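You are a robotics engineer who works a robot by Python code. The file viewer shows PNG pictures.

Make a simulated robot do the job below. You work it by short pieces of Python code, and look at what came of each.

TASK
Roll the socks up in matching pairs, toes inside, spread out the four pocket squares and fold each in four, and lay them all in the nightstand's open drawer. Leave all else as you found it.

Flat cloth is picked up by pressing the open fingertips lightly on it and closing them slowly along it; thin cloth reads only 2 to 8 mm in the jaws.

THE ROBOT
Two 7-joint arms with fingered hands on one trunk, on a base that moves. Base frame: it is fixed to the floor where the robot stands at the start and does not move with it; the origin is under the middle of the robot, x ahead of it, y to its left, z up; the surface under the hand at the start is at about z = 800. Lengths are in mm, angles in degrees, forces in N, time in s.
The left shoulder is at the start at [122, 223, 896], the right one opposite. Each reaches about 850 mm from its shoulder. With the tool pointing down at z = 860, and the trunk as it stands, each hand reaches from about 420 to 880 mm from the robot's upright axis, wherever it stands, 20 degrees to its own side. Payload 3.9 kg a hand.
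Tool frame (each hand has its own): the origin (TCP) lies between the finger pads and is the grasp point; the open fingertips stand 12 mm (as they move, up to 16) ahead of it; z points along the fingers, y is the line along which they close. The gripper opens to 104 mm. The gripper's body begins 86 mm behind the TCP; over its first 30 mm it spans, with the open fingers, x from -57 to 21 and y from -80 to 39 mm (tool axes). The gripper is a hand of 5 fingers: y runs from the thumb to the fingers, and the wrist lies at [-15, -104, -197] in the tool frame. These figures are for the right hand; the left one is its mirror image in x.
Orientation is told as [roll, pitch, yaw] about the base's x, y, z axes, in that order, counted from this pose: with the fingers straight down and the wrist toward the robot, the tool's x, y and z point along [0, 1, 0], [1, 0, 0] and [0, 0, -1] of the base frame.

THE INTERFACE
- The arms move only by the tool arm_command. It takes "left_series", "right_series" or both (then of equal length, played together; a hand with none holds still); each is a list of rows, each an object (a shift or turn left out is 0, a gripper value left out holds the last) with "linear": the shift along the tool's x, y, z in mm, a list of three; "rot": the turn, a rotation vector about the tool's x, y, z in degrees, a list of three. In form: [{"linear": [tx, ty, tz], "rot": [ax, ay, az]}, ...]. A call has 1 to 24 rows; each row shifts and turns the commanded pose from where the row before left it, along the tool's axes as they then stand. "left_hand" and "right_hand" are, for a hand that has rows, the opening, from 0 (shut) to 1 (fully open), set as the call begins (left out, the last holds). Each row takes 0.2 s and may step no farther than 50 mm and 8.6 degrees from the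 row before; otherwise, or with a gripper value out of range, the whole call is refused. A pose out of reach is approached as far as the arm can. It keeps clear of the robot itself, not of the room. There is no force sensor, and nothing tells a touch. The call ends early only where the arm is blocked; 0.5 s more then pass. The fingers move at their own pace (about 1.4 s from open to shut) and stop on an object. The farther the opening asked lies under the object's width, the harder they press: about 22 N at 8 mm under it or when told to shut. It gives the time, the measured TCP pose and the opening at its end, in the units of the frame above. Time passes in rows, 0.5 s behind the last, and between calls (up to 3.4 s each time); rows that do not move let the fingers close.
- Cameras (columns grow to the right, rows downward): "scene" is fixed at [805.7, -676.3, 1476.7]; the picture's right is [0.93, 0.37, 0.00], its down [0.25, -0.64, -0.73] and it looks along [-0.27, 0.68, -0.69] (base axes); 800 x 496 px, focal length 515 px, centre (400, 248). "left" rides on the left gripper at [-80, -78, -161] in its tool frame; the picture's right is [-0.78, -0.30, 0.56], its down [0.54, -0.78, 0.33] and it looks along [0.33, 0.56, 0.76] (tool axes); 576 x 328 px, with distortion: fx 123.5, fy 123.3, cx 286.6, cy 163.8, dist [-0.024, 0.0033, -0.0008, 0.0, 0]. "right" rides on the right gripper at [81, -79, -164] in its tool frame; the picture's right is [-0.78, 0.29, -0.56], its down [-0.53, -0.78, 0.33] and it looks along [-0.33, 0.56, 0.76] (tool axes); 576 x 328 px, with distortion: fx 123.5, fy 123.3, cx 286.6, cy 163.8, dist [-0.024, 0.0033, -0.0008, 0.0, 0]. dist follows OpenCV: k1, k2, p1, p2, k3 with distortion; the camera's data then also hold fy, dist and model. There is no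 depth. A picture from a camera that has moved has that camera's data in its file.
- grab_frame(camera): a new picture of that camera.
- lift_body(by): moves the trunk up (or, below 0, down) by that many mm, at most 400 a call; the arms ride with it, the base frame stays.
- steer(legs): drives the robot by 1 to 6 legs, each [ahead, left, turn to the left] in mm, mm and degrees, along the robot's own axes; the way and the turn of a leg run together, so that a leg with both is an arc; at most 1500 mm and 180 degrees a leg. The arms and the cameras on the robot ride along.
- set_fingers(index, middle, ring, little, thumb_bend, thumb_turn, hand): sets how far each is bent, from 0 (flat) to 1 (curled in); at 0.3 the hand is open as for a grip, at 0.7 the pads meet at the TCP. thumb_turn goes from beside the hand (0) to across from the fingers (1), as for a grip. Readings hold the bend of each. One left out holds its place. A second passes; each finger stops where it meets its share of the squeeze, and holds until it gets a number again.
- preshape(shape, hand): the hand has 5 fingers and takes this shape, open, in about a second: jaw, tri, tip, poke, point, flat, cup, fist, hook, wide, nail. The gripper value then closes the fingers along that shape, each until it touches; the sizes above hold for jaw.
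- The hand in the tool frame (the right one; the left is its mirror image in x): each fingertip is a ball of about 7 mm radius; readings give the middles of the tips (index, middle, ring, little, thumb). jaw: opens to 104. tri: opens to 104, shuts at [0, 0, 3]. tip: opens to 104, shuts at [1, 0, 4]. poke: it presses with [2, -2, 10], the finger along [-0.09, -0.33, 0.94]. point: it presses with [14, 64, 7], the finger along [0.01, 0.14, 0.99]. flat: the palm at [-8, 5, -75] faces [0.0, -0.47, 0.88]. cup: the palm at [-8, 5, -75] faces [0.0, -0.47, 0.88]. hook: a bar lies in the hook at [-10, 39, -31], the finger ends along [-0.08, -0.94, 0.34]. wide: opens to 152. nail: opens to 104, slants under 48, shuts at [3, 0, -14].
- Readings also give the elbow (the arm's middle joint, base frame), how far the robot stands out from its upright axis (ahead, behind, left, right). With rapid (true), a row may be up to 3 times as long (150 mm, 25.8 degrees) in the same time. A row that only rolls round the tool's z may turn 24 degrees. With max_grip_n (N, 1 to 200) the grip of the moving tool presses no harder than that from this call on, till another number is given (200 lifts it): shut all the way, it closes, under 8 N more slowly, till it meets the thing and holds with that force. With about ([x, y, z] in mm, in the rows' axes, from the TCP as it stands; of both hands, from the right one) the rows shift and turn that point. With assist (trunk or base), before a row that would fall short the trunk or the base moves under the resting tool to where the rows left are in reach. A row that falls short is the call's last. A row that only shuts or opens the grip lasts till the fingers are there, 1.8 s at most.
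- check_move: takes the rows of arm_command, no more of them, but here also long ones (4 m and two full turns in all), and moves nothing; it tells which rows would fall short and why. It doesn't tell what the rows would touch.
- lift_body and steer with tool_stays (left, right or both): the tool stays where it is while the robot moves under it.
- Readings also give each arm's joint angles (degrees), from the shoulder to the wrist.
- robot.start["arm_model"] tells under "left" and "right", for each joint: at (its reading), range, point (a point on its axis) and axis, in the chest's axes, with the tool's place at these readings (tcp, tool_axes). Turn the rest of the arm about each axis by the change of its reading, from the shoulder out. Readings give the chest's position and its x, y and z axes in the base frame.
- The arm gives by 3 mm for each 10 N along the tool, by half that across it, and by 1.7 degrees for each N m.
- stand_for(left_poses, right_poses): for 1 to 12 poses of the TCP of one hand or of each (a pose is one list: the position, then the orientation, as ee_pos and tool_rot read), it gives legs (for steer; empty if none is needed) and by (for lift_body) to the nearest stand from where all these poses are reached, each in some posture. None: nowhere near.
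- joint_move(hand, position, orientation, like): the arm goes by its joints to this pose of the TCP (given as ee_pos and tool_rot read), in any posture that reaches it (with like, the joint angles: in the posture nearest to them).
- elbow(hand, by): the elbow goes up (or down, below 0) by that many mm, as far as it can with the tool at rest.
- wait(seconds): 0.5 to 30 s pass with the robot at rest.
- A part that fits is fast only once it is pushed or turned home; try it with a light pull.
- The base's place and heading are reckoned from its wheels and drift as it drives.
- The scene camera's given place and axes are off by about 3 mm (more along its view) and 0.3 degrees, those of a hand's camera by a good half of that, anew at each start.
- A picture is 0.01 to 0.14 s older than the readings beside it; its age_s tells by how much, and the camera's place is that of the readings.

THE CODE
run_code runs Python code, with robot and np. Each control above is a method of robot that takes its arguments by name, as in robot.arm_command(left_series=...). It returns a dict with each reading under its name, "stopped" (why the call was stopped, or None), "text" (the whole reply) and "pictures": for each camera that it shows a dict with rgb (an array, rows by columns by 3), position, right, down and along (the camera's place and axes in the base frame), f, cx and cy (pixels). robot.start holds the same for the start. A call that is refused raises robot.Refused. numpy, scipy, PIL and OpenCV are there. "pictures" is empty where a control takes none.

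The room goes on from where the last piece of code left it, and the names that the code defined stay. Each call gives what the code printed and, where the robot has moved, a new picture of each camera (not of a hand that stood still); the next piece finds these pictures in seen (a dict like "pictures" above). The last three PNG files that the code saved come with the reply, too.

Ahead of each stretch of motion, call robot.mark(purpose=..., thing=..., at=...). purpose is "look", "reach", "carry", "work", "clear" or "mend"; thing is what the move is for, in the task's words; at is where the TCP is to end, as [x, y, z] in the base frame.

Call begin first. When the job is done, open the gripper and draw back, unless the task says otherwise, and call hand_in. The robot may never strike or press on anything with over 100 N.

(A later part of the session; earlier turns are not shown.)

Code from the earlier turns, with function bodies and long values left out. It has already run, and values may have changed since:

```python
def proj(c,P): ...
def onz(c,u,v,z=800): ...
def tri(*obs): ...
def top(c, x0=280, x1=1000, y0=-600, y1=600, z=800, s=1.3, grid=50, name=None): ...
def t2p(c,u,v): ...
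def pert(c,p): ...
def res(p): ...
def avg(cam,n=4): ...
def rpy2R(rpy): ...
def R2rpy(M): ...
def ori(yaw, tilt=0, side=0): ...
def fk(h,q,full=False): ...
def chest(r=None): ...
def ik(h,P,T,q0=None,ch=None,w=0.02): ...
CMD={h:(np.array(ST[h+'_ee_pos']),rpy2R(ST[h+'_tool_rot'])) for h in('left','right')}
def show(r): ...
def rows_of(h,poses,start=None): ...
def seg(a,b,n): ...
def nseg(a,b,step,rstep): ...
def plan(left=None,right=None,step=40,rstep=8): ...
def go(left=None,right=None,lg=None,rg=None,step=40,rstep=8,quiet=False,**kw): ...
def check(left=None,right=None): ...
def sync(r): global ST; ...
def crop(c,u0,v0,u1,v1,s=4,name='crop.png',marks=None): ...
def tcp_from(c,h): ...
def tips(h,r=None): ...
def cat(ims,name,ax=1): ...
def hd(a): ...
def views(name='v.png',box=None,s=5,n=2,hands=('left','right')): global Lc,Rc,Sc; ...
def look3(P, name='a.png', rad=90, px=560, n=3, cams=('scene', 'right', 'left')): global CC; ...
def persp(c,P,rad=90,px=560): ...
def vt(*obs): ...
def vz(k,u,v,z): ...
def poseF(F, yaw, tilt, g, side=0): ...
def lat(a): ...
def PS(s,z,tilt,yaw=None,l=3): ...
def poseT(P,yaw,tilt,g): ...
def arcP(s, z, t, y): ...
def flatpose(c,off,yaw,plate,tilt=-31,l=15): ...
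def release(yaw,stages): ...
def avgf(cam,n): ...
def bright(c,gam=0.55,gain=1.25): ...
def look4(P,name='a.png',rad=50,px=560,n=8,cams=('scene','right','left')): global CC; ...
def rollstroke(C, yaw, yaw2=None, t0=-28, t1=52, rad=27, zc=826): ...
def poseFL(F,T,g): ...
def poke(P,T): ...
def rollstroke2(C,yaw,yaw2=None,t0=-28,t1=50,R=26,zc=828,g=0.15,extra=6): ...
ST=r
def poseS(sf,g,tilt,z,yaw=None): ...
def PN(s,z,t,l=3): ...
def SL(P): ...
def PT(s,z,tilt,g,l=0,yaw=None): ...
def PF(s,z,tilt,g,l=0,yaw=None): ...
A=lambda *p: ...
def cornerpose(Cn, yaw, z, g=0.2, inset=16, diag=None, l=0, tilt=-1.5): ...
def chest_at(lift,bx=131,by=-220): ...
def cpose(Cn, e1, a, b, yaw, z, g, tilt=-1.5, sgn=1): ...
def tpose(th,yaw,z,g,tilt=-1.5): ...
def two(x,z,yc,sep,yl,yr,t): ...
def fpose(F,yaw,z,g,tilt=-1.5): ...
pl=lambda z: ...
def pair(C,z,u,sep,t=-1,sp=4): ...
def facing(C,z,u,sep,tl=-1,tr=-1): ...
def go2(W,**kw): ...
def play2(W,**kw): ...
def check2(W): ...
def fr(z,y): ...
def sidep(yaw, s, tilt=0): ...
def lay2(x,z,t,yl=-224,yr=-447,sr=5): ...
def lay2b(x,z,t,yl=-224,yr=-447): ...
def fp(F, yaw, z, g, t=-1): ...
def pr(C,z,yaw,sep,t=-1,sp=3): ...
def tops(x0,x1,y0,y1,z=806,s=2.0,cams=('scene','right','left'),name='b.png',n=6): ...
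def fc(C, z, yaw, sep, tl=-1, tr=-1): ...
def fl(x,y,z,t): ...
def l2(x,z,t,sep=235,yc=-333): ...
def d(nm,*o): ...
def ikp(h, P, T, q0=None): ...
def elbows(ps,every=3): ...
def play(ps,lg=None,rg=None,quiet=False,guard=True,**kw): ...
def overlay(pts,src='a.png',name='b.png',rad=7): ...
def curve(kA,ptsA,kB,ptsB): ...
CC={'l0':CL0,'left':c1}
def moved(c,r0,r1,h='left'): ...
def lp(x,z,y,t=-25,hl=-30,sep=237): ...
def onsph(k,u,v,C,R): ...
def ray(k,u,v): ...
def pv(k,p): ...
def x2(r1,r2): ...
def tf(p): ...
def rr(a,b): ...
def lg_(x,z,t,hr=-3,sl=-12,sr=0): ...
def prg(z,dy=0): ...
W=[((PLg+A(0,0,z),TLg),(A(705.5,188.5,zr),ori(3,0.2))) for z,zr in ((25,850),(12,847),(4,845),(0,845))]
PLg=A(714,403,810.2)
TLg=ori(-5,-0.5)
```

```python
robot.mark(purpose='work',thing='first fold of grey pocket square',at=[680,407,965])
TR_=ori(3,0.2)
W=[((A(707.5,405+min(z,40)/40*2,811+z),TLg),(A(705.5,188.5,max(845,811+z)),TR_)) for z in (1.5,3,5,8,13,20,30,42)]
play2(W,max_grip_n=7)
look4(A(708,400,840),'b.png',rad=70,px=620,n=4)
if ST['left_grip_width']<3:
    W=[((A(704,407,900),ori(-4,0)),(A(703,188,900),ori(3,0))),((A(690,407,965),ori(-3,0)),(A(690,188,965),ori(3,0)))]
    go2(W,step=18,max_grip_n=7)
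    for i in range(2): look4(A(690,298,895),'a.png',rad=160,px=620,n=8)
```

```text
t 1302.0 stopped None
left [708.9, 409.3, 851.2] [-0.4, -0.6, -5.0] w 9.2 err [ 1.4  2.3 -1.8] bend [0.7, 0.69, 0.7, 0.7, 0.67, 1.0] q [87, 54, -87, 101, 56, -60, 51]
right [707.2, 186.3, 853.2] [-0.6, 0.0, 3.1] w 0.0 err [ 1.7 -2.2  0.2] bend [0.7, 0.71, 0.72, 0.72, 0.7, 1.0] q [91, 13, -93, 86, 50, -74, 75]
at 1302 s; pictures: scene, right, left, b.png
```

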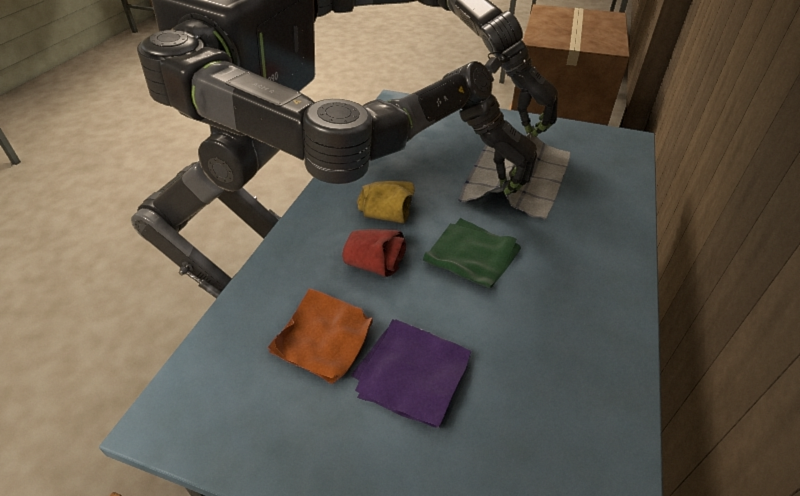

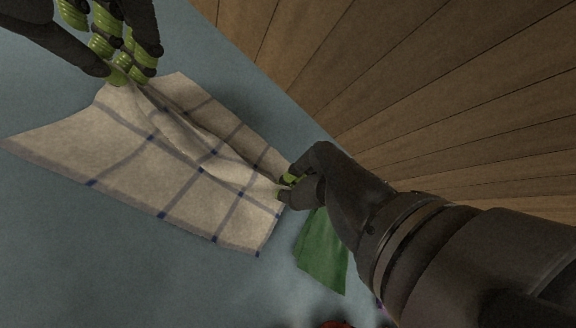

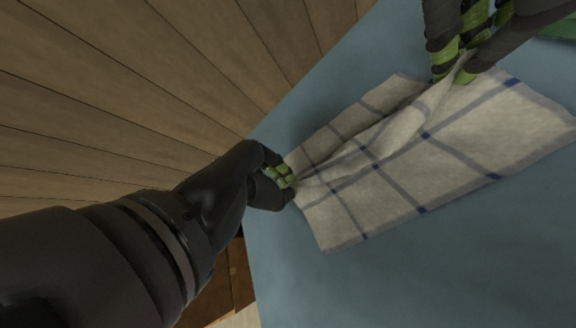

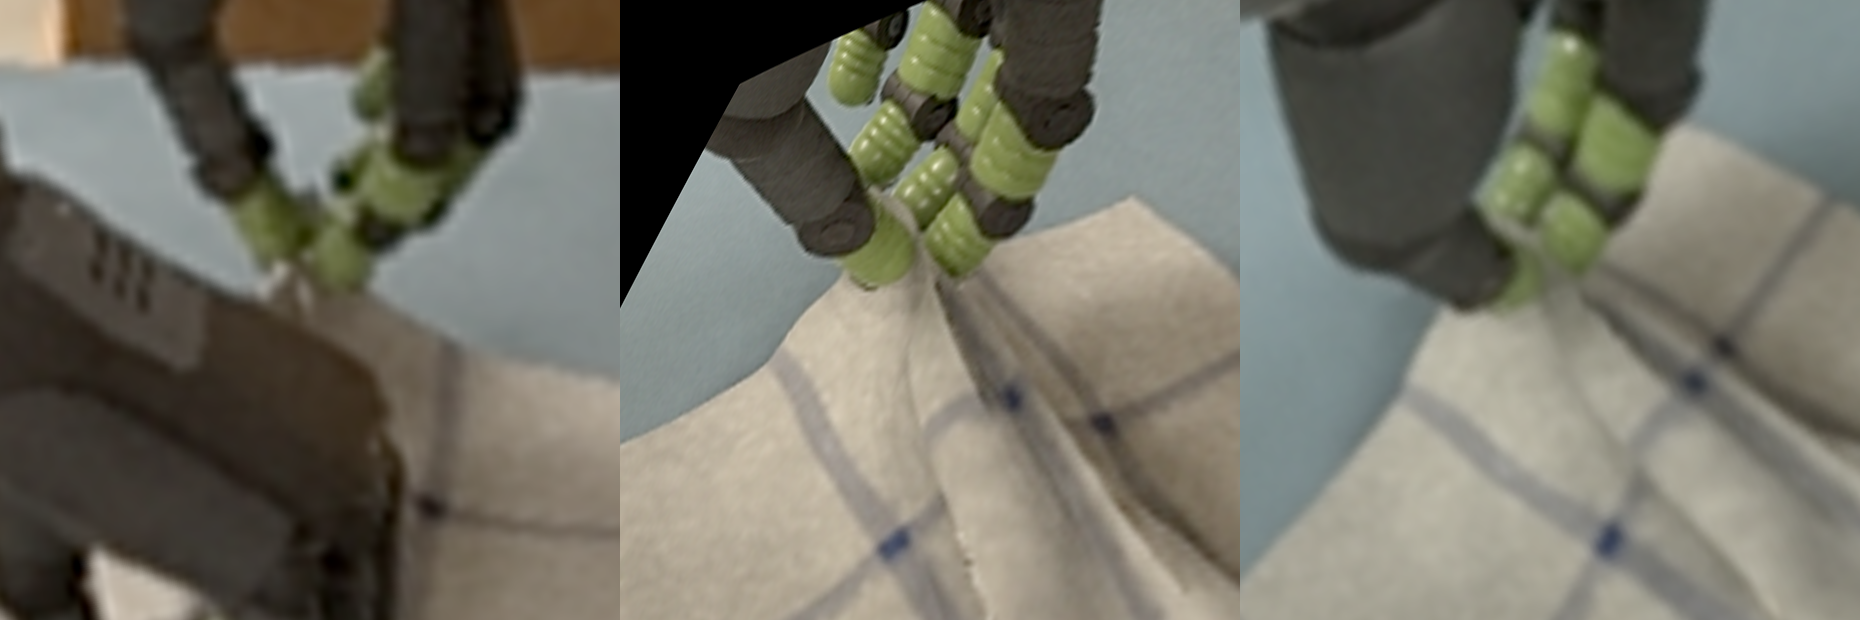

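```python
W=[((A(700,408,900),ori(-4,0)),(A(699,187.5,900),ori(3,0))),((A(665,408.5,965),ori(-3,0)),(A(665,187,965),ori(3,0)))]
if check2(W):
    go2(W,step=18,max_grip_n=7)
    for i in range(2): look4(A(665,298,895),'a.png',rad=160,px=620,n=8)
```

```text
every row is in reach
left fingertips at the last pose, as now bent (base frame): [[674.0, 404.0, 961.0], [676.0, 421.0, 960.0], [673.0, 437.0, 963.0], [676.0, 452.0, 975.0], [660.0, 410.0, 962.0]]
right fingertips at the last pose, as now bent (base frame): [[667.0, 191.0, 962.0], [668.0, 174.0, 961.0], [668.0, 157.0, 965.0], [670.0, 142.0, 978.0], [654.0, 184.0, 961.0]]
t 1304.6 stopped None
left [665.9, 411.1, 963.5] [-0.4, 0.0, -3.0] w 9.2 err [ 0.9  2.6 -1.5] bend [0.7, 0.69, 0.7, 0.7, 0.67, 1.0] q [99, 58, -82, 110, 66, -75, 52]
right [666.1, 185.4, 965.9] [-0.6, -0.1, 3.0] w 0.0 err [ 1.1 -1.6  0.9] bend [0.7, 0.71, 0.72, 0.72, 0.7, 1.0] q [102, 16, -86, 95, 60, -86, 76]
at 1305 s; pictures: scene, right, left, a.png
```

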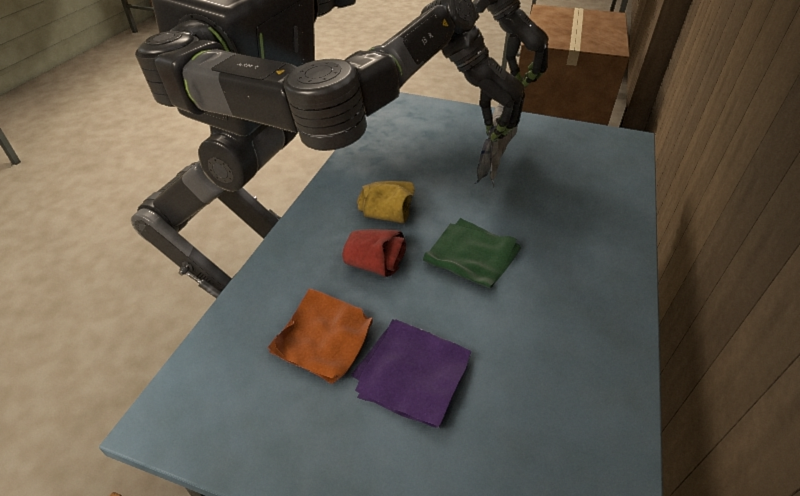

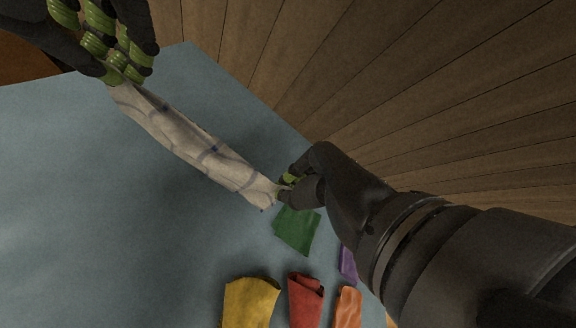

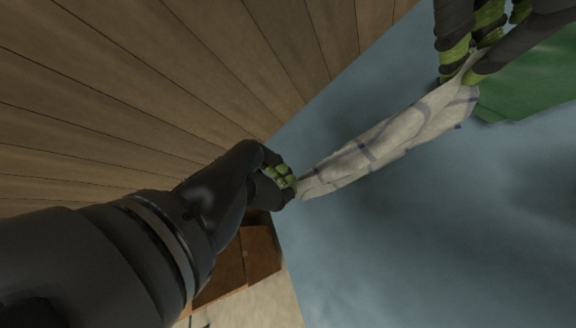

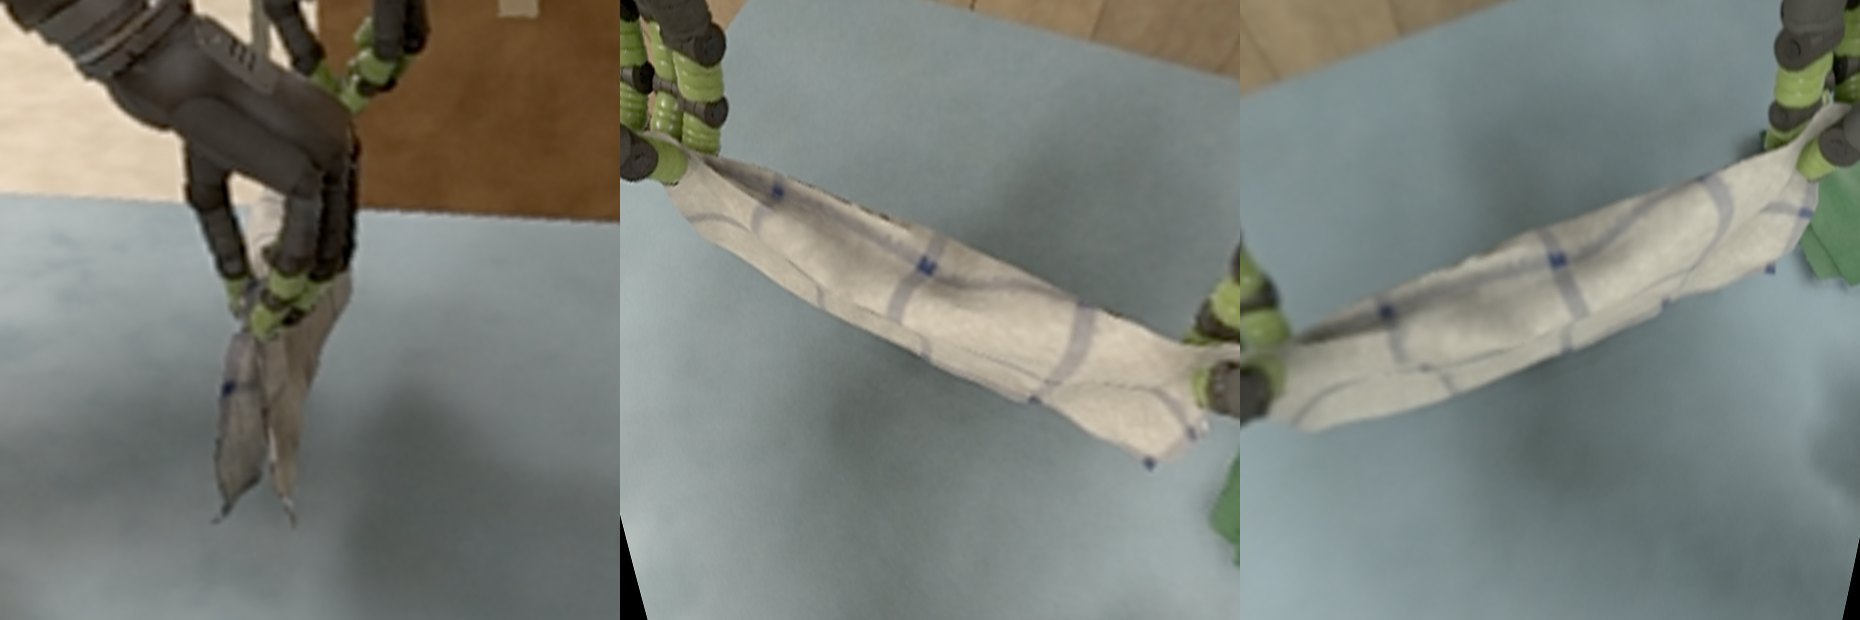

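```python
def pg(x,z,t): return ((A(x,408.5,z),ori(-3,t)),(A(x,187,z),ori(3,t)))
sh=-50
W=[pg(610+sh,954,4),pg(606+sh,935,6),pg(620+sh,912,6),pg(675+sh,893,6),pg(718+sh,858,6),pg(748+sh,826,6)]
ok=check2(W);print(elbows(plan([w[0] for w in W],[w[1] for w in W])))
if ok:
    robot.mark(purpose='work',thing='first fold of grey pocket square',at=[748+sh,408,826])
    go2(W,step=[22,9,13,18,18,14],max_grip_n=7)
    Sx=bright(avgf('scene',8));a=top(Sx,500,780,120,480,z=805,s=2.4,grid=20)
    b=top(bright(avgf('right',8)),500,780,120,480,z=805,s=2.4,grid=20);cat([a,b],'a.png')
    top(bright(avgf('left',8)),500,780,120,480,z=805,s=2.4,grid=20,name='b.png')
```

```text
every row is in reach
left fingertips at the last pose, as now bent (base frame): [[707.0, 403.0, 821.0], [709.0, 420.0, 820.0], [706.0, 437.0, 824.0], [710.0, 451.0, 835.0], [692.0, 409.0, 824.0]]
right fingertips at the last pose, as now bent (base frame): [[700.0, 190.0, 824.0], [701.0, 173.0, 823.0], [701.0, 156.0, 826.0], [705.0, 142.0, 839.0], [687.0, 184.0, 824.0]]
{'left': array([[ 350.,  669., 1125.],
       [ 318.,  687., 1122.],
       [ 356.,  666., 1098.],
       [ 386.,  641., 1064.],
       [ 392.,  632., 1049.]]), 'right': array([[ 473., -129., 1191.],
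       [ 469., -129., 1204.],
       [ 483., -126., 1144.],
       [ 489., -112., 1082.],
       [ 488., -106., 1062.]])}
t 1310.4 stopped None
left [698.3, 410.1, 824.3] [-0.3, 5.9, -3.0] w 9.2 err [ 0.3  1.6 -1.7] bend [0.7, 0.69, 0.7, 0.7, 0.67, 1.0] q [87, 52, -90, 97, 60, -62, 51]
right [699.6, 184.6, 826.1] [-0.5, 5.7, 3.0] w 0.0 err [ 1.6 -2.4  0.1] bend [0.7, 0.71, 0.72, 0.72, 0.7, 1.0] q [89, 12, -93, 82, 54, -74, 72]
at 1311 s; pictures: scene, right, left, a.png, b.png
```

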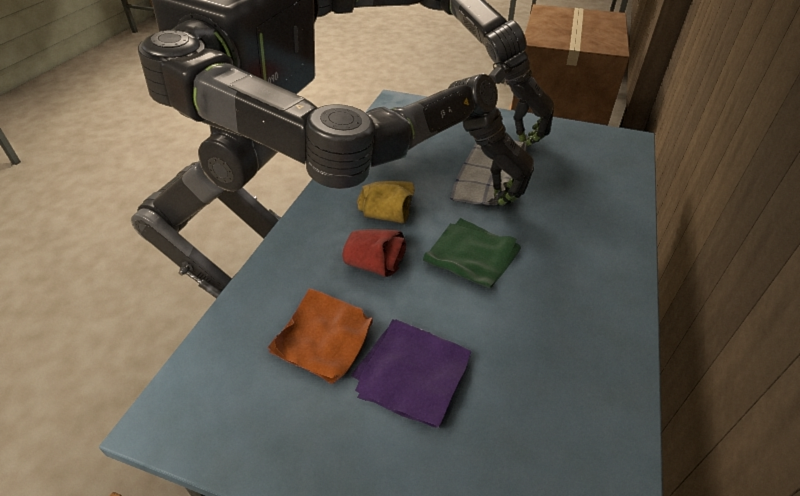

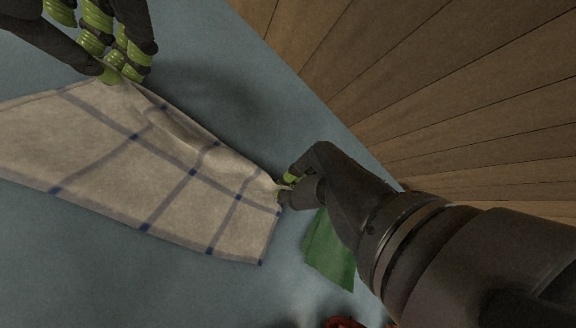

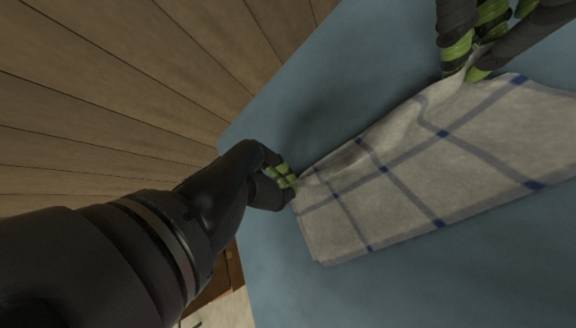

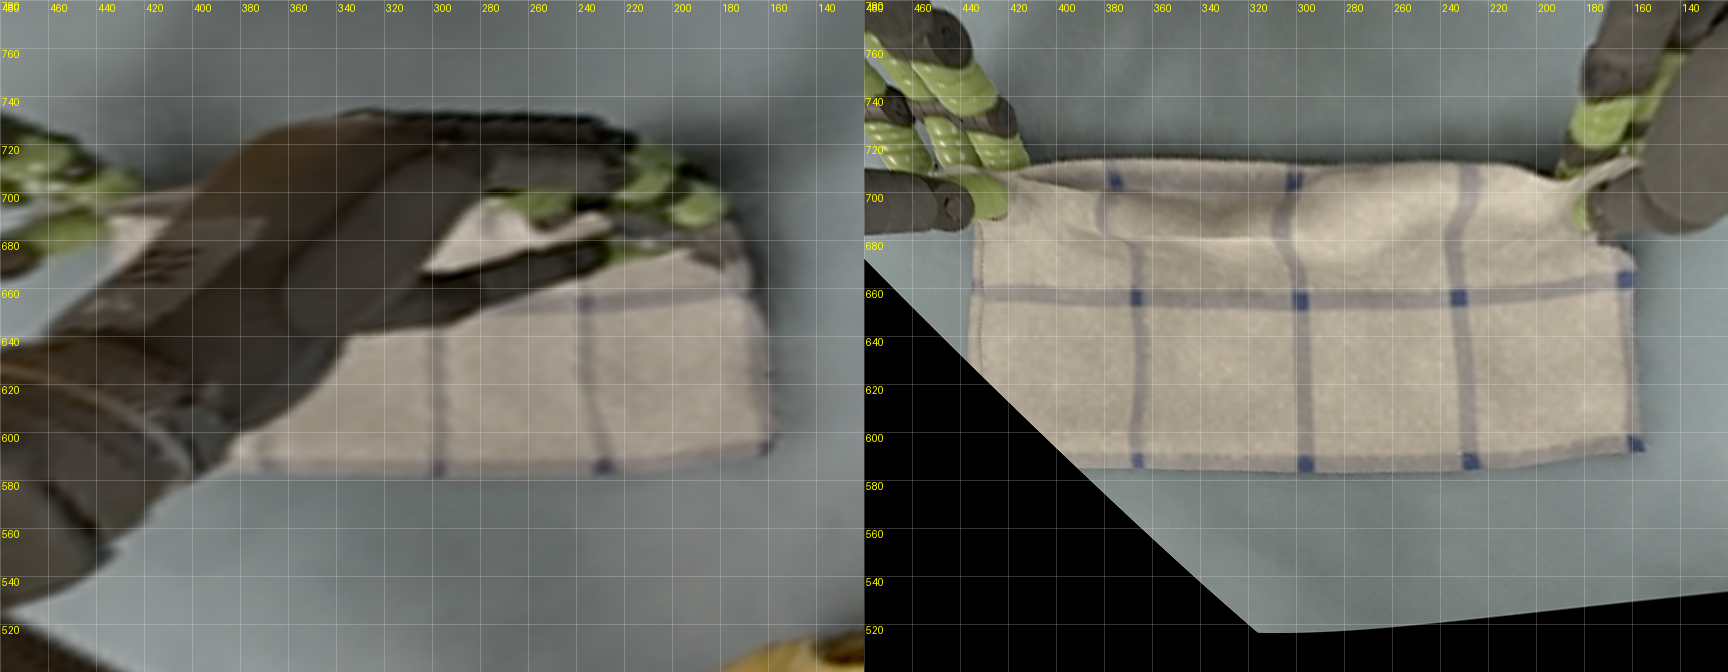

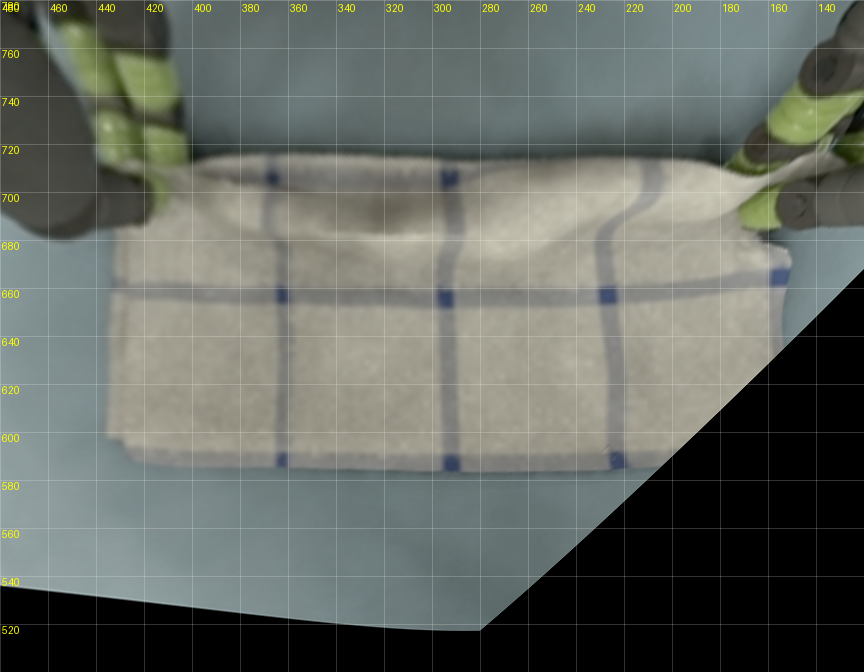

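```python
(PL,TL),(PR,TR)=CMD['left'],CMD['right']
rel=[(1,1),(4,3),(8,7),(12,14),(15,26),(15,45),(8,68)]
W=[((PL+A(a,0,b),TL),(PR+A(a,0,b),TR)) for a,b in rel]
robot.mark(purpose='clear',thing='grey pocket square',at=[706,408,894])
play2(W,lg=.3,rg=.3,max_grip_n=7)
a=top(bright(avgf('left',8)),520,780,120,480,z=807,s=2.4,grid=20)
b=top(bright(avgf('right',8)),520,780,120,480,z=807,s=2.4,grid=20);cat([a,b],'a.png')
look4(A(650,298,815),'b.png',rad=160,px=620,n=8)
```

```text
t 1312.5 stopped None
left [706.5, 410.4, 891.8] [-0.2, 5.9, -3.0] w 30.0 err [ 0.5  1.9 -2.2] bend [0.58, 0.58, 0.58, 0.58, 0.59, 1.0] q [94, 52, -87, 97, 66, -69, 47]
right [708.0, 184.6, 894.6] [-0.4, 5.7, 3.0] w 31.4 err [ 2.  -2.4  0.6] bend [0.58, 0.58, 0.58, 0.58, 0.58, 1.0] q [96, 12, -90, 81, 60, -78, 68]
at 1312 s; pictures: scene, right, left, a.png, b.png
```

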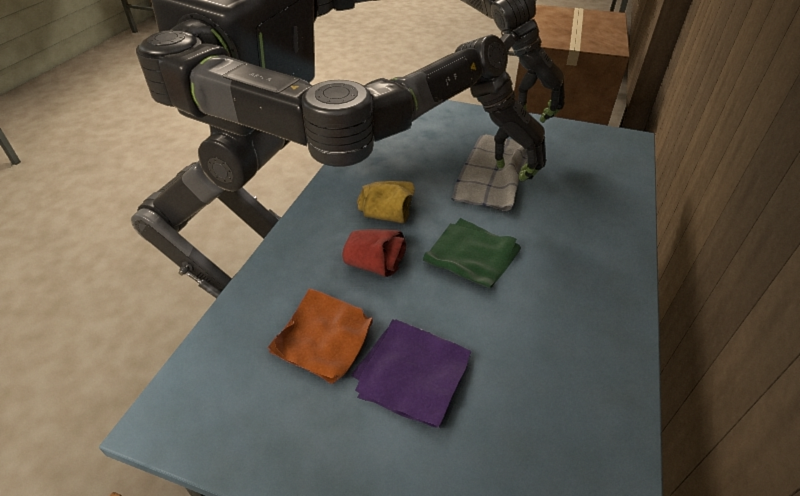

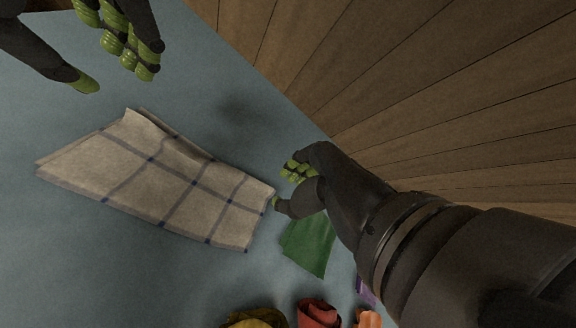

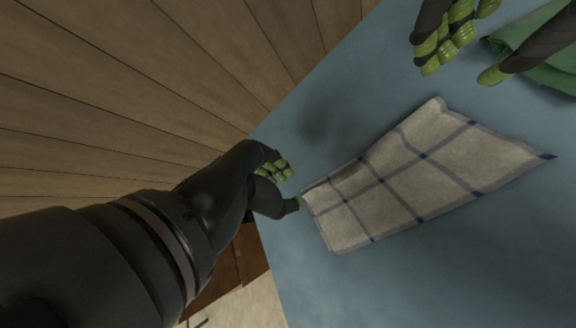

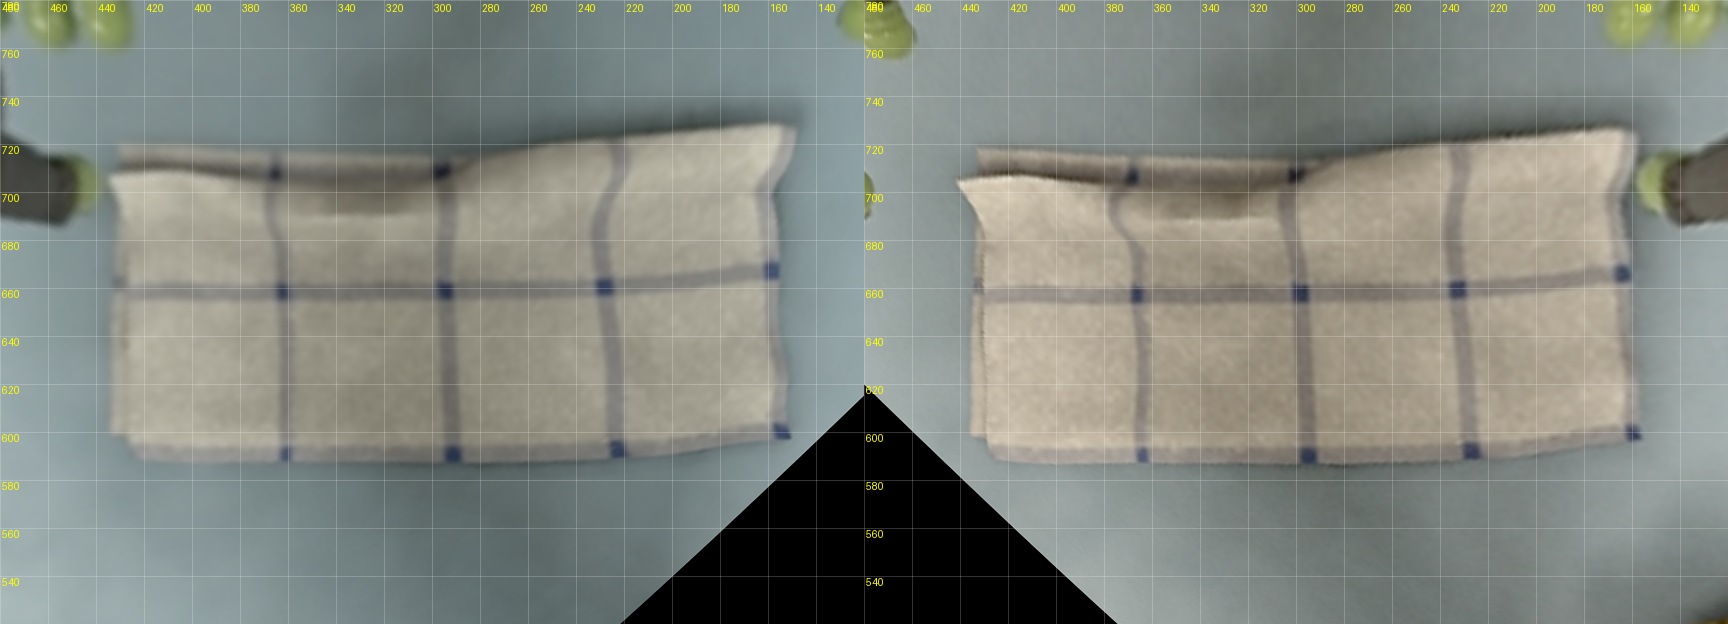

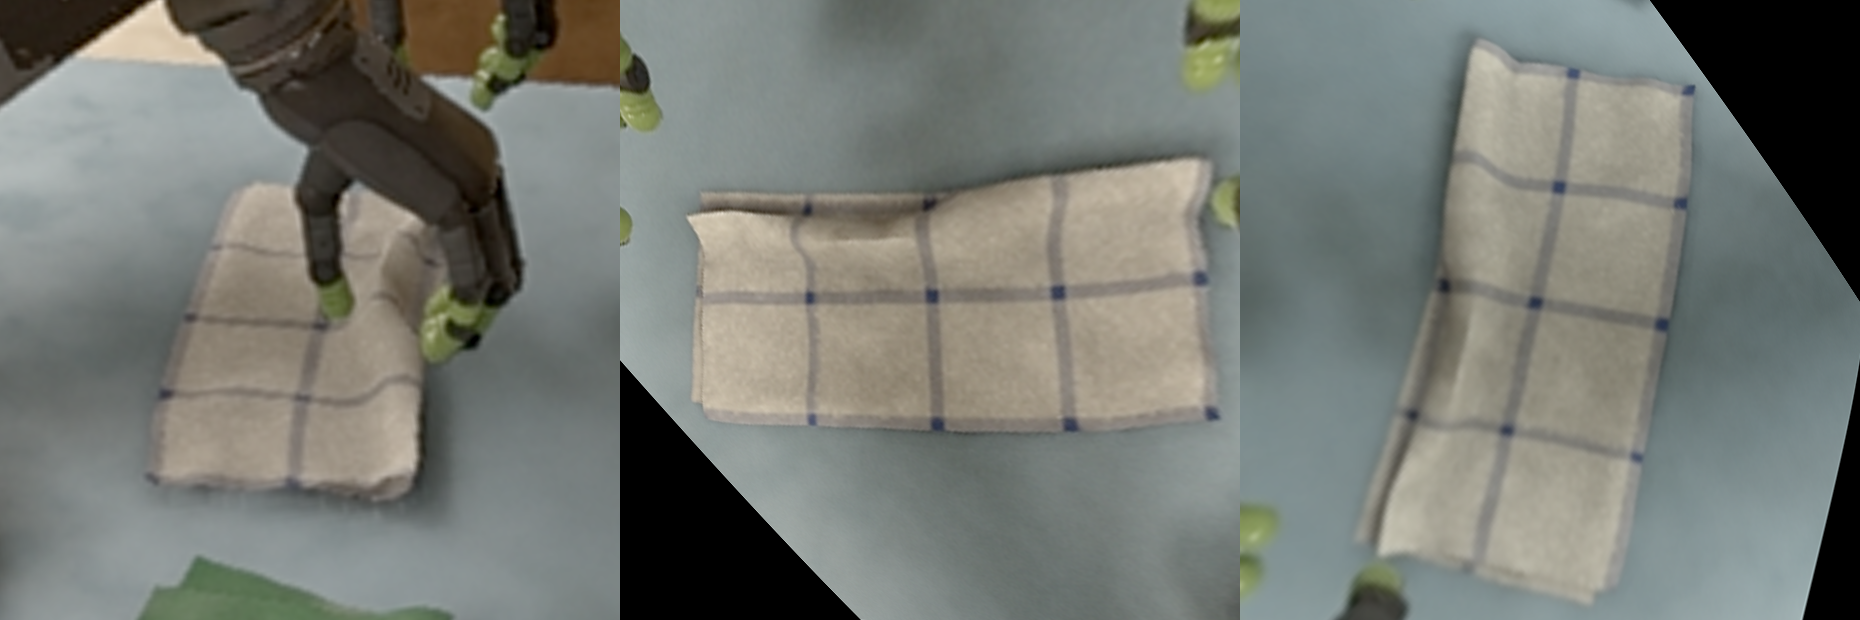

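```python
def fg(z,y=295.5,tl=-1,tr=-.3): return ((A(612,y-1.5,z),ori(-90,tl)),(A(699,y+1.5,z),ori(90,tr)))
W=[((A(655,375,895),ori(-48,2)),(A(706,220,895),ori(48,2))),((A(616,315,875),ori(-84,-1)),(A(700,280,875),ori(84,0))),fg(848),fg(824),fg(811.3)]
ok=check2(W);print(elbows(plan([w[0] for w in W],[w[1] for w in W])))
print(ikp('right',*fg(811.3)[1]))
```

```text
every row is in reach
left fingertips at the last pose, as now bent (base frame): [[607.0, 273.0, 807.0], [624.0, 273.0, 807.0], [640.0, 272.0, 811.0], [656.0, 271.0, 823.0], [613.0, 319.0, 807.0]]
right fingertips at the last pose, as now bent (base frame): [[695.0, 317.0, 807.0], [712.0, 317.0, 807.0], [728.0, 317.0, 811.0], [743.0, 320.0, 823.0], [701.0, 270.0, 808.0]]
{'left': array([[ 392.,  638., 1086.],
       [ 376.,  650., 1074.],
       [ 374.,  650., 1060.],
       [ 389.,  633., 1038.],
       [ 404.,  606., 1004.],
       [ 402.,  604.,  996.]]), 'right': array([[ 490., -110., 1103.],
       [ 488., -118., 1082.],
       [ 488., -105., 1063.],
       [ 491.,  -61., 1055.],
       [ 485.,   -7., 1038.],
       [ 484.,   -4., 1033.]])}
(array([ 82.,  -6., -79.,  39., 102., -63., -54.]), 0.0, 0.0, array([ 483.,   -3., 1030.]))
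at 1312 s; pictures: scene
```

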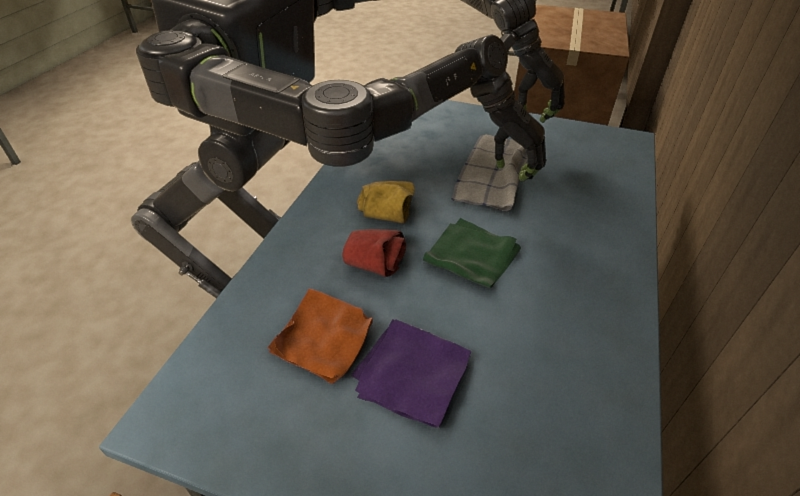

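```python
def fg(z,y=295.5,tl=-1,tr=-.3): return ((A(609.5,y-1.5,z),ori(-90,tl)),(A(699.5,y+1.5,z),ori(90,tr)))
W=[((A(652,375,895),ori(-48,2)),(A(706,220,895),ori(48,2))),((A(611,315,875),ori(-84,-1)),(A(701,280,875),ori(84,0))),fg(848),fg(824),fg(811.3)]
if check2(W):
    robot.mark(purpose='reach',thing='middle line of grey pocket square',at=[610,294,811])
    go2(W,step=[30,30,18,13,7],lg=.58,rg=.58,max_grip_n=7)
    play2([fg(811.3)]*10,lg=0,rg=0,max_grip_n=7)
    a=top(bright(avgf('left',8)),520,780,120,480,z=807,s=2.4,grid=20)
    b=top(bright(avgf('right',8)),520,780,120,480,z=807,s=2.4,grid=20);cat([a,b],'a.png')
    look4(A(655,296,815),'b.png',rad=130,px=620,n=8)
```

```text
every row is in reach
left fingertips at the last pose, as now bent (base frame): [[604.0, 273.0, 806.0], [621.0, 273.0, 806.0], [637.0, 272.0, 810.0], [653.0, 271.0, 822.0], [610.0, 319.0, 806.0]]
right fingertips at the last pose, as now bent (base frame): [[696.0, 317.0, 807.0], [713.0, 317.0, 807.0], [729.0, 317.0, 811.0], [744.0, 320.0, 823.0], [702.0, 270.0, 808.0]]
t 1316.3 stopped None
left [610.0, 295.4, 812.8] [0.1, -1.1, -90.0] w 59.4 err [0.5 1.4 1.5] bend [0.47, 0.47, 0.47, 0.46, 0.47, 1.0] q [79, 47, -82, 94, 107, -59, -51]
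right [701.9, 294.5, 812.6] [-0.1, -0.1, 89.8] w 59.4 err [ 2.4 -2.5  1.3] bend [0.47, 0.47, 0.47, 0.47, 0.48, 1.0] q [84, -5, -84, 40, 106, -61, -54]
t 1319.1 stopped None
left [609.8, 294.9, 813.6] [0.2, -1.3, -90.0] w 0.0 err [0.3 0.9 2.3] bend [0.7, 0.71, 0.71, 0.7, 0.69, 1.0] q [79, 47, -82, 94, 107, -59, -51]
right [701.9, 294.2, 814.0] [-0.2, 0.1, 89.7] w 0.0 err [ 2.4 -2.8  2.7] bend [0.7, 0.71, 0.71, 0.71, 0.7, 1.0] q [84, -6, -84, 40, 106, -61, -54]
at 1320 s; pictures: scene, right, left, a.png, b.png
```

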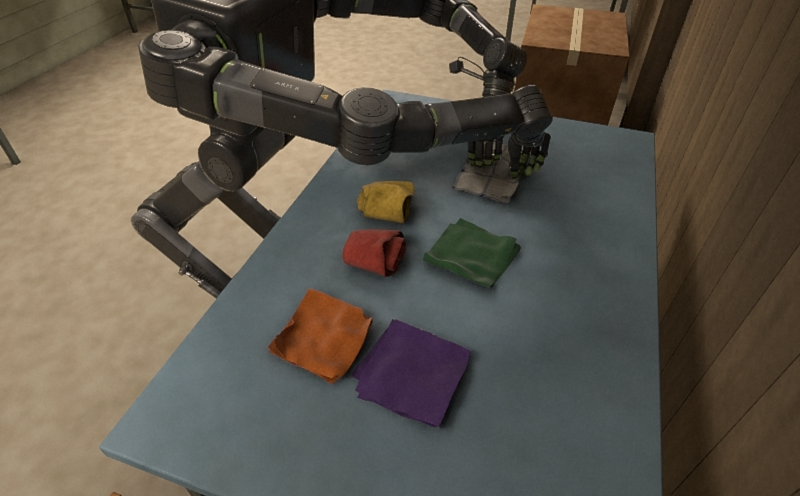

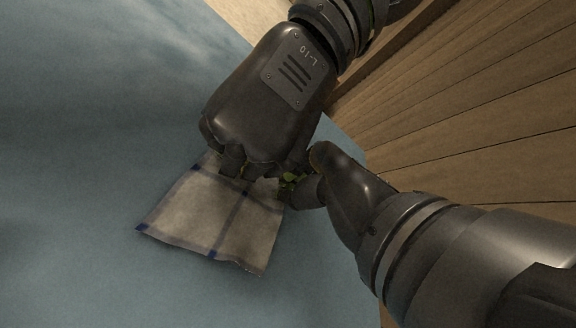

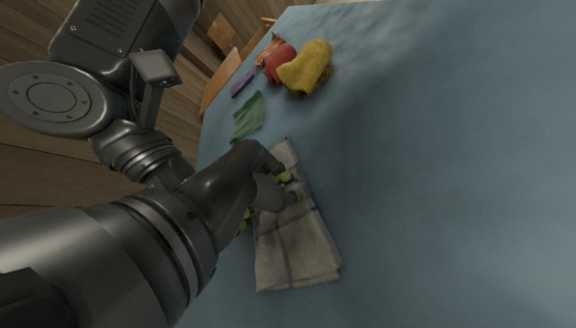

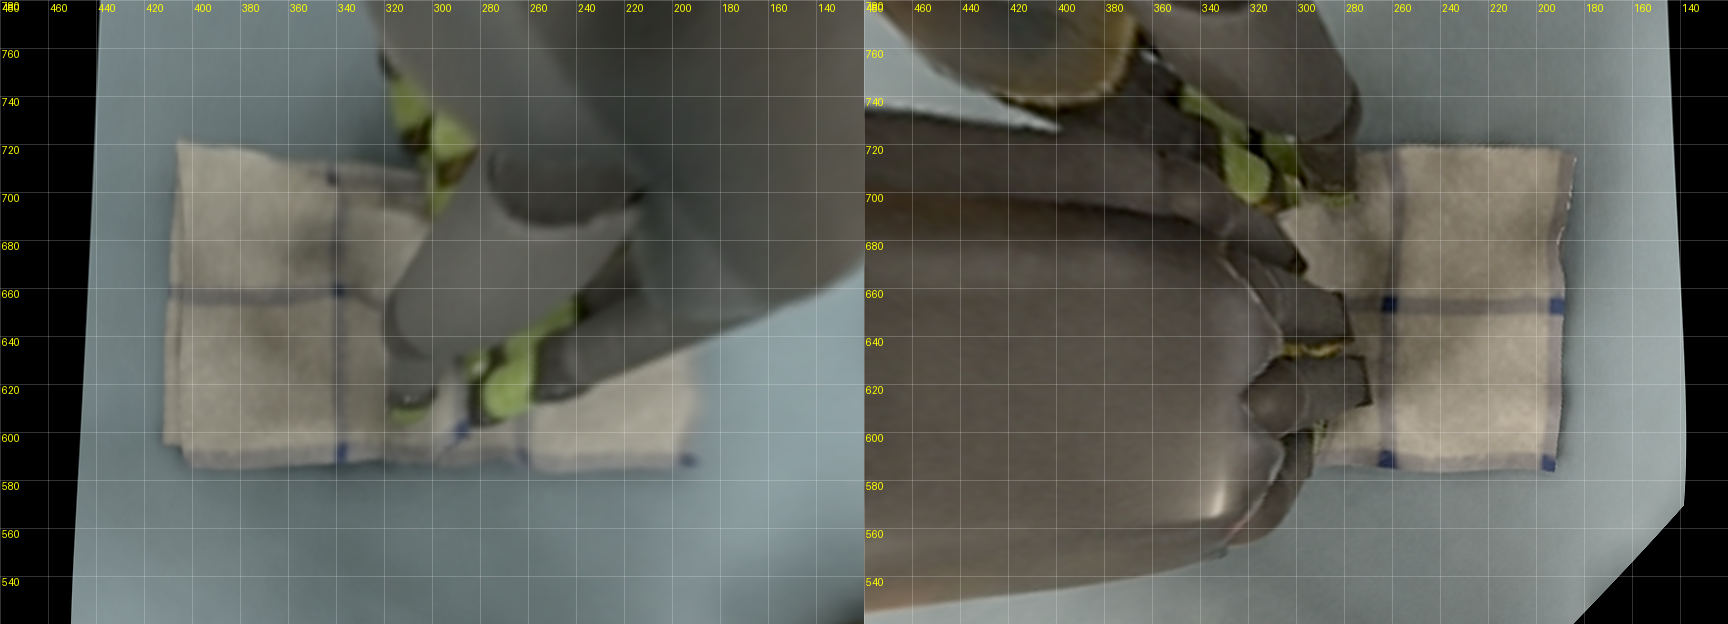

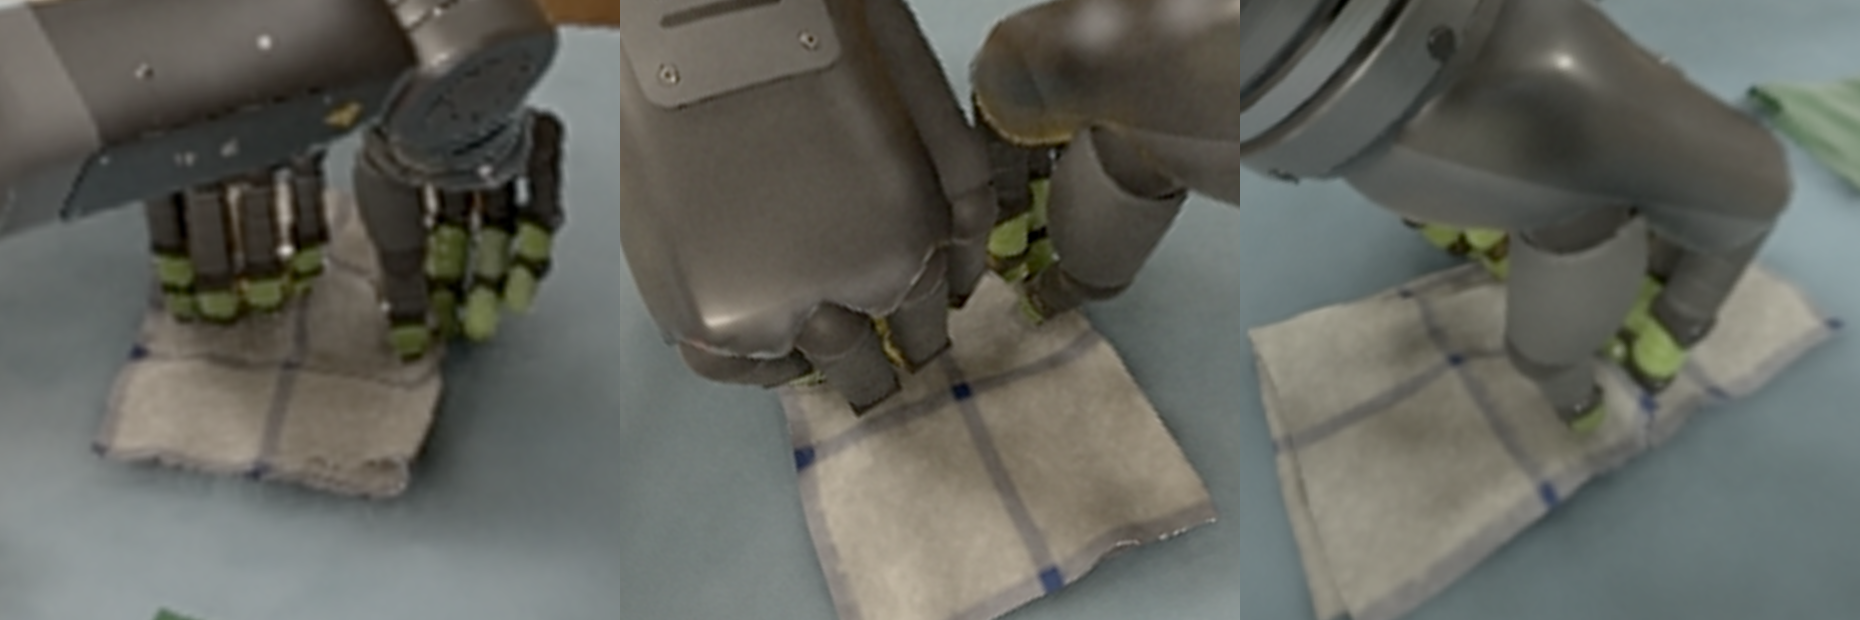

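```python
robot.mark(purpose='work',thing='second fold of grey pocket square',at=[610,294,853])
play2([fg(811.3+z) for z in (4,8,13,20,30,42)],max_grip_n=7)
look4(A(655,296,835),'b.png',rad=120,px=620,n=8)
```

```text
t 1321.3 stopped None
left [609.3, 296.0, 852.4] [0.1, -1.3, -90.1] w 0.0 err [-0.2  2.  -0.9] bend [0.7, 0.71, 0.72, 0.72, 0.68, 1.0] q [83, 48, -82, 96, 109, -62, -48]
right [701.2, 294.7, 853.6] [-0.1, 0.0, 89.8] w 0.0 err [ 1.7 -2.3  0.3] bend [0.7, 0.71, 0.72, 0.72, 0.7, 1.0] q [88, -4, -83, 44, 106, -64, -50]
at 1321 s; pictures: scene, right, left, b.png
```

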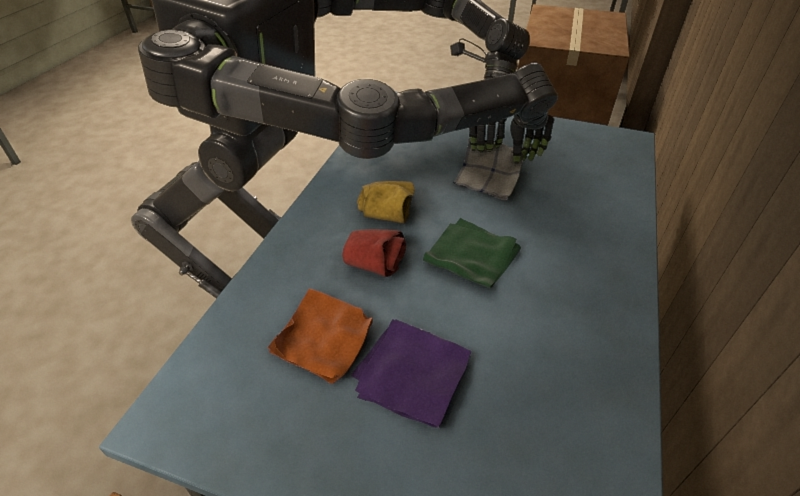

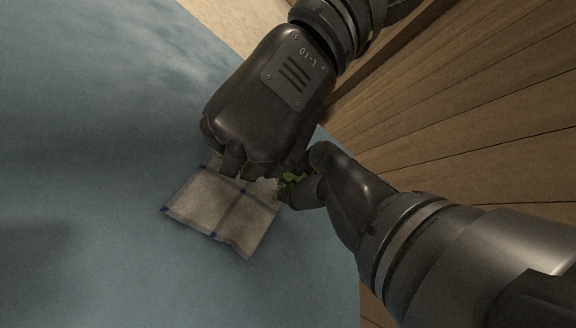

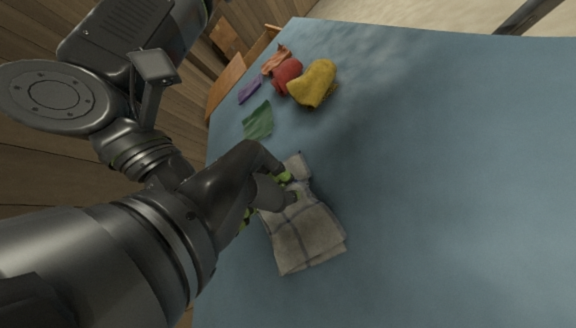

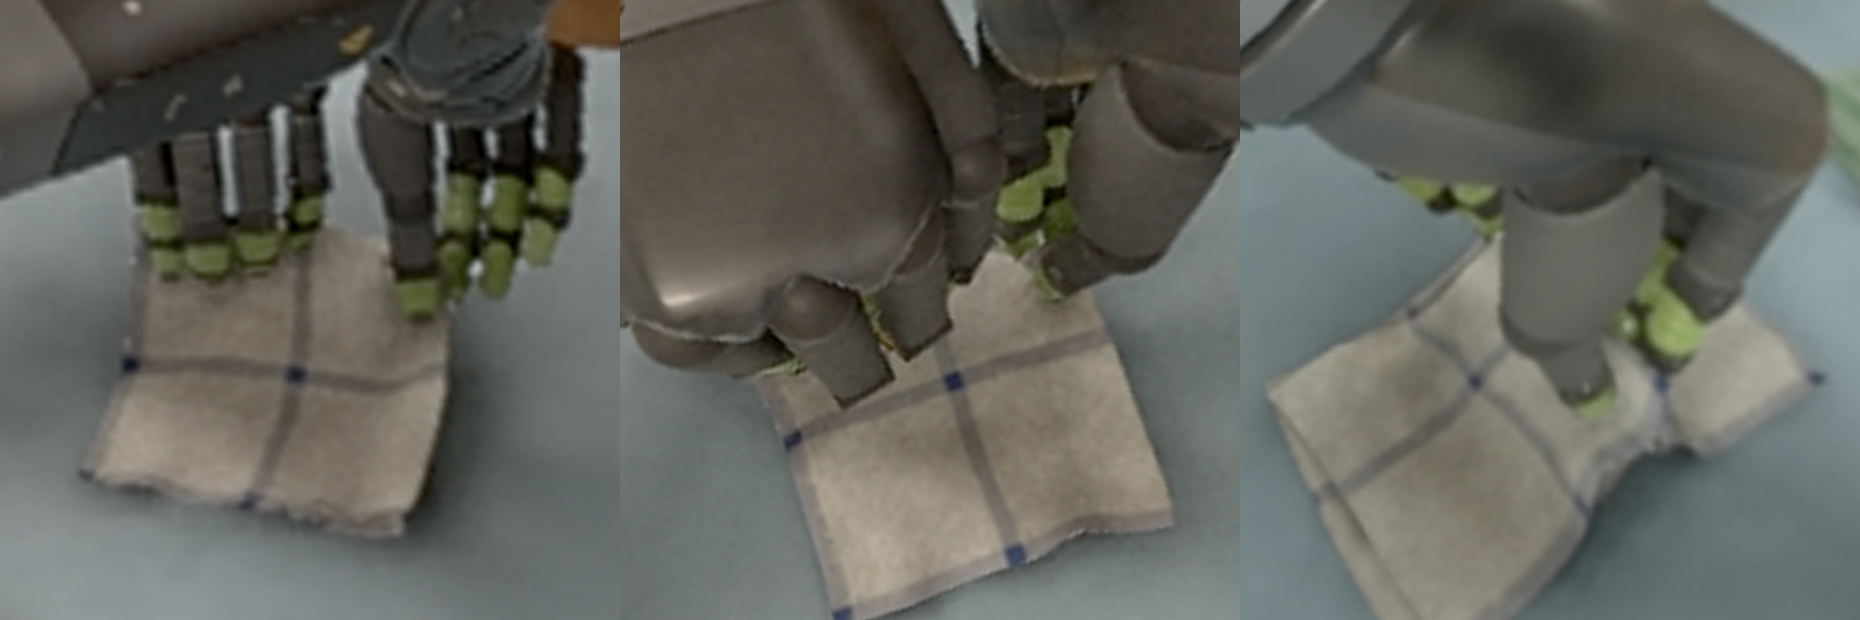

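```python
def fg2(x,y,z,t): return ((A(x-45,y-1.5,z),ori(-90,-t-.5)),(A(x+45,y+1.5,z),ori(90,t)))
W=[fg2(652,293,890,2),fg2(625,265,950,8)]
if check2(W):
    robot.mark(purpose='work',thing='second fold of grey pocket square',at=[580,265,950])
    go2(W,step=17,max_grip_n=7)
    for i in range(2): look4(A(625,265,890),'b.png',rad=110,px=620,n=8)
```

```text
every row is in reach
left fingertips at the last pose, as now bent (base frame): [[576.0, 264.0, 945.0], [593.0, 264.0, 944.0], [609.0, 265.0, 949.0], [624.0, 266.0, 961.0], [582.0, 279.0, 943.0]]
right fingertips at the last pose, as now bent (base frame): [[666.0, 267.0, 945.0], [683.0, 267.0, 944.0], [699.0, 264.0, 949.0], [715.0, 268.0, 962.0], [672.0, 252.0, 948.0]]
t 1323.5 stopped None
left [580.7, 265.2, 949.5] [0.0, -8.8, -90.1] w 0.0 err [ 0.7  1.7 -0.5] bend [0.7, 0.71, 0.72, 0.72, 0.68, 1.0] q [89, 50, -75, 104, 116, -63, -41]
right [671.8, 264.4, 950.0] [-0.1, 8.5, 89.7] w 0.0 err [ 1.8 -2.1  0. ] bend [0.7, 0.71, 0.72, 0.72, 0.7, 1.0] q [100, 1, -84, 57, 107, -73, -36]
at 1324 s; pictures: scene, right, left, b.png
```

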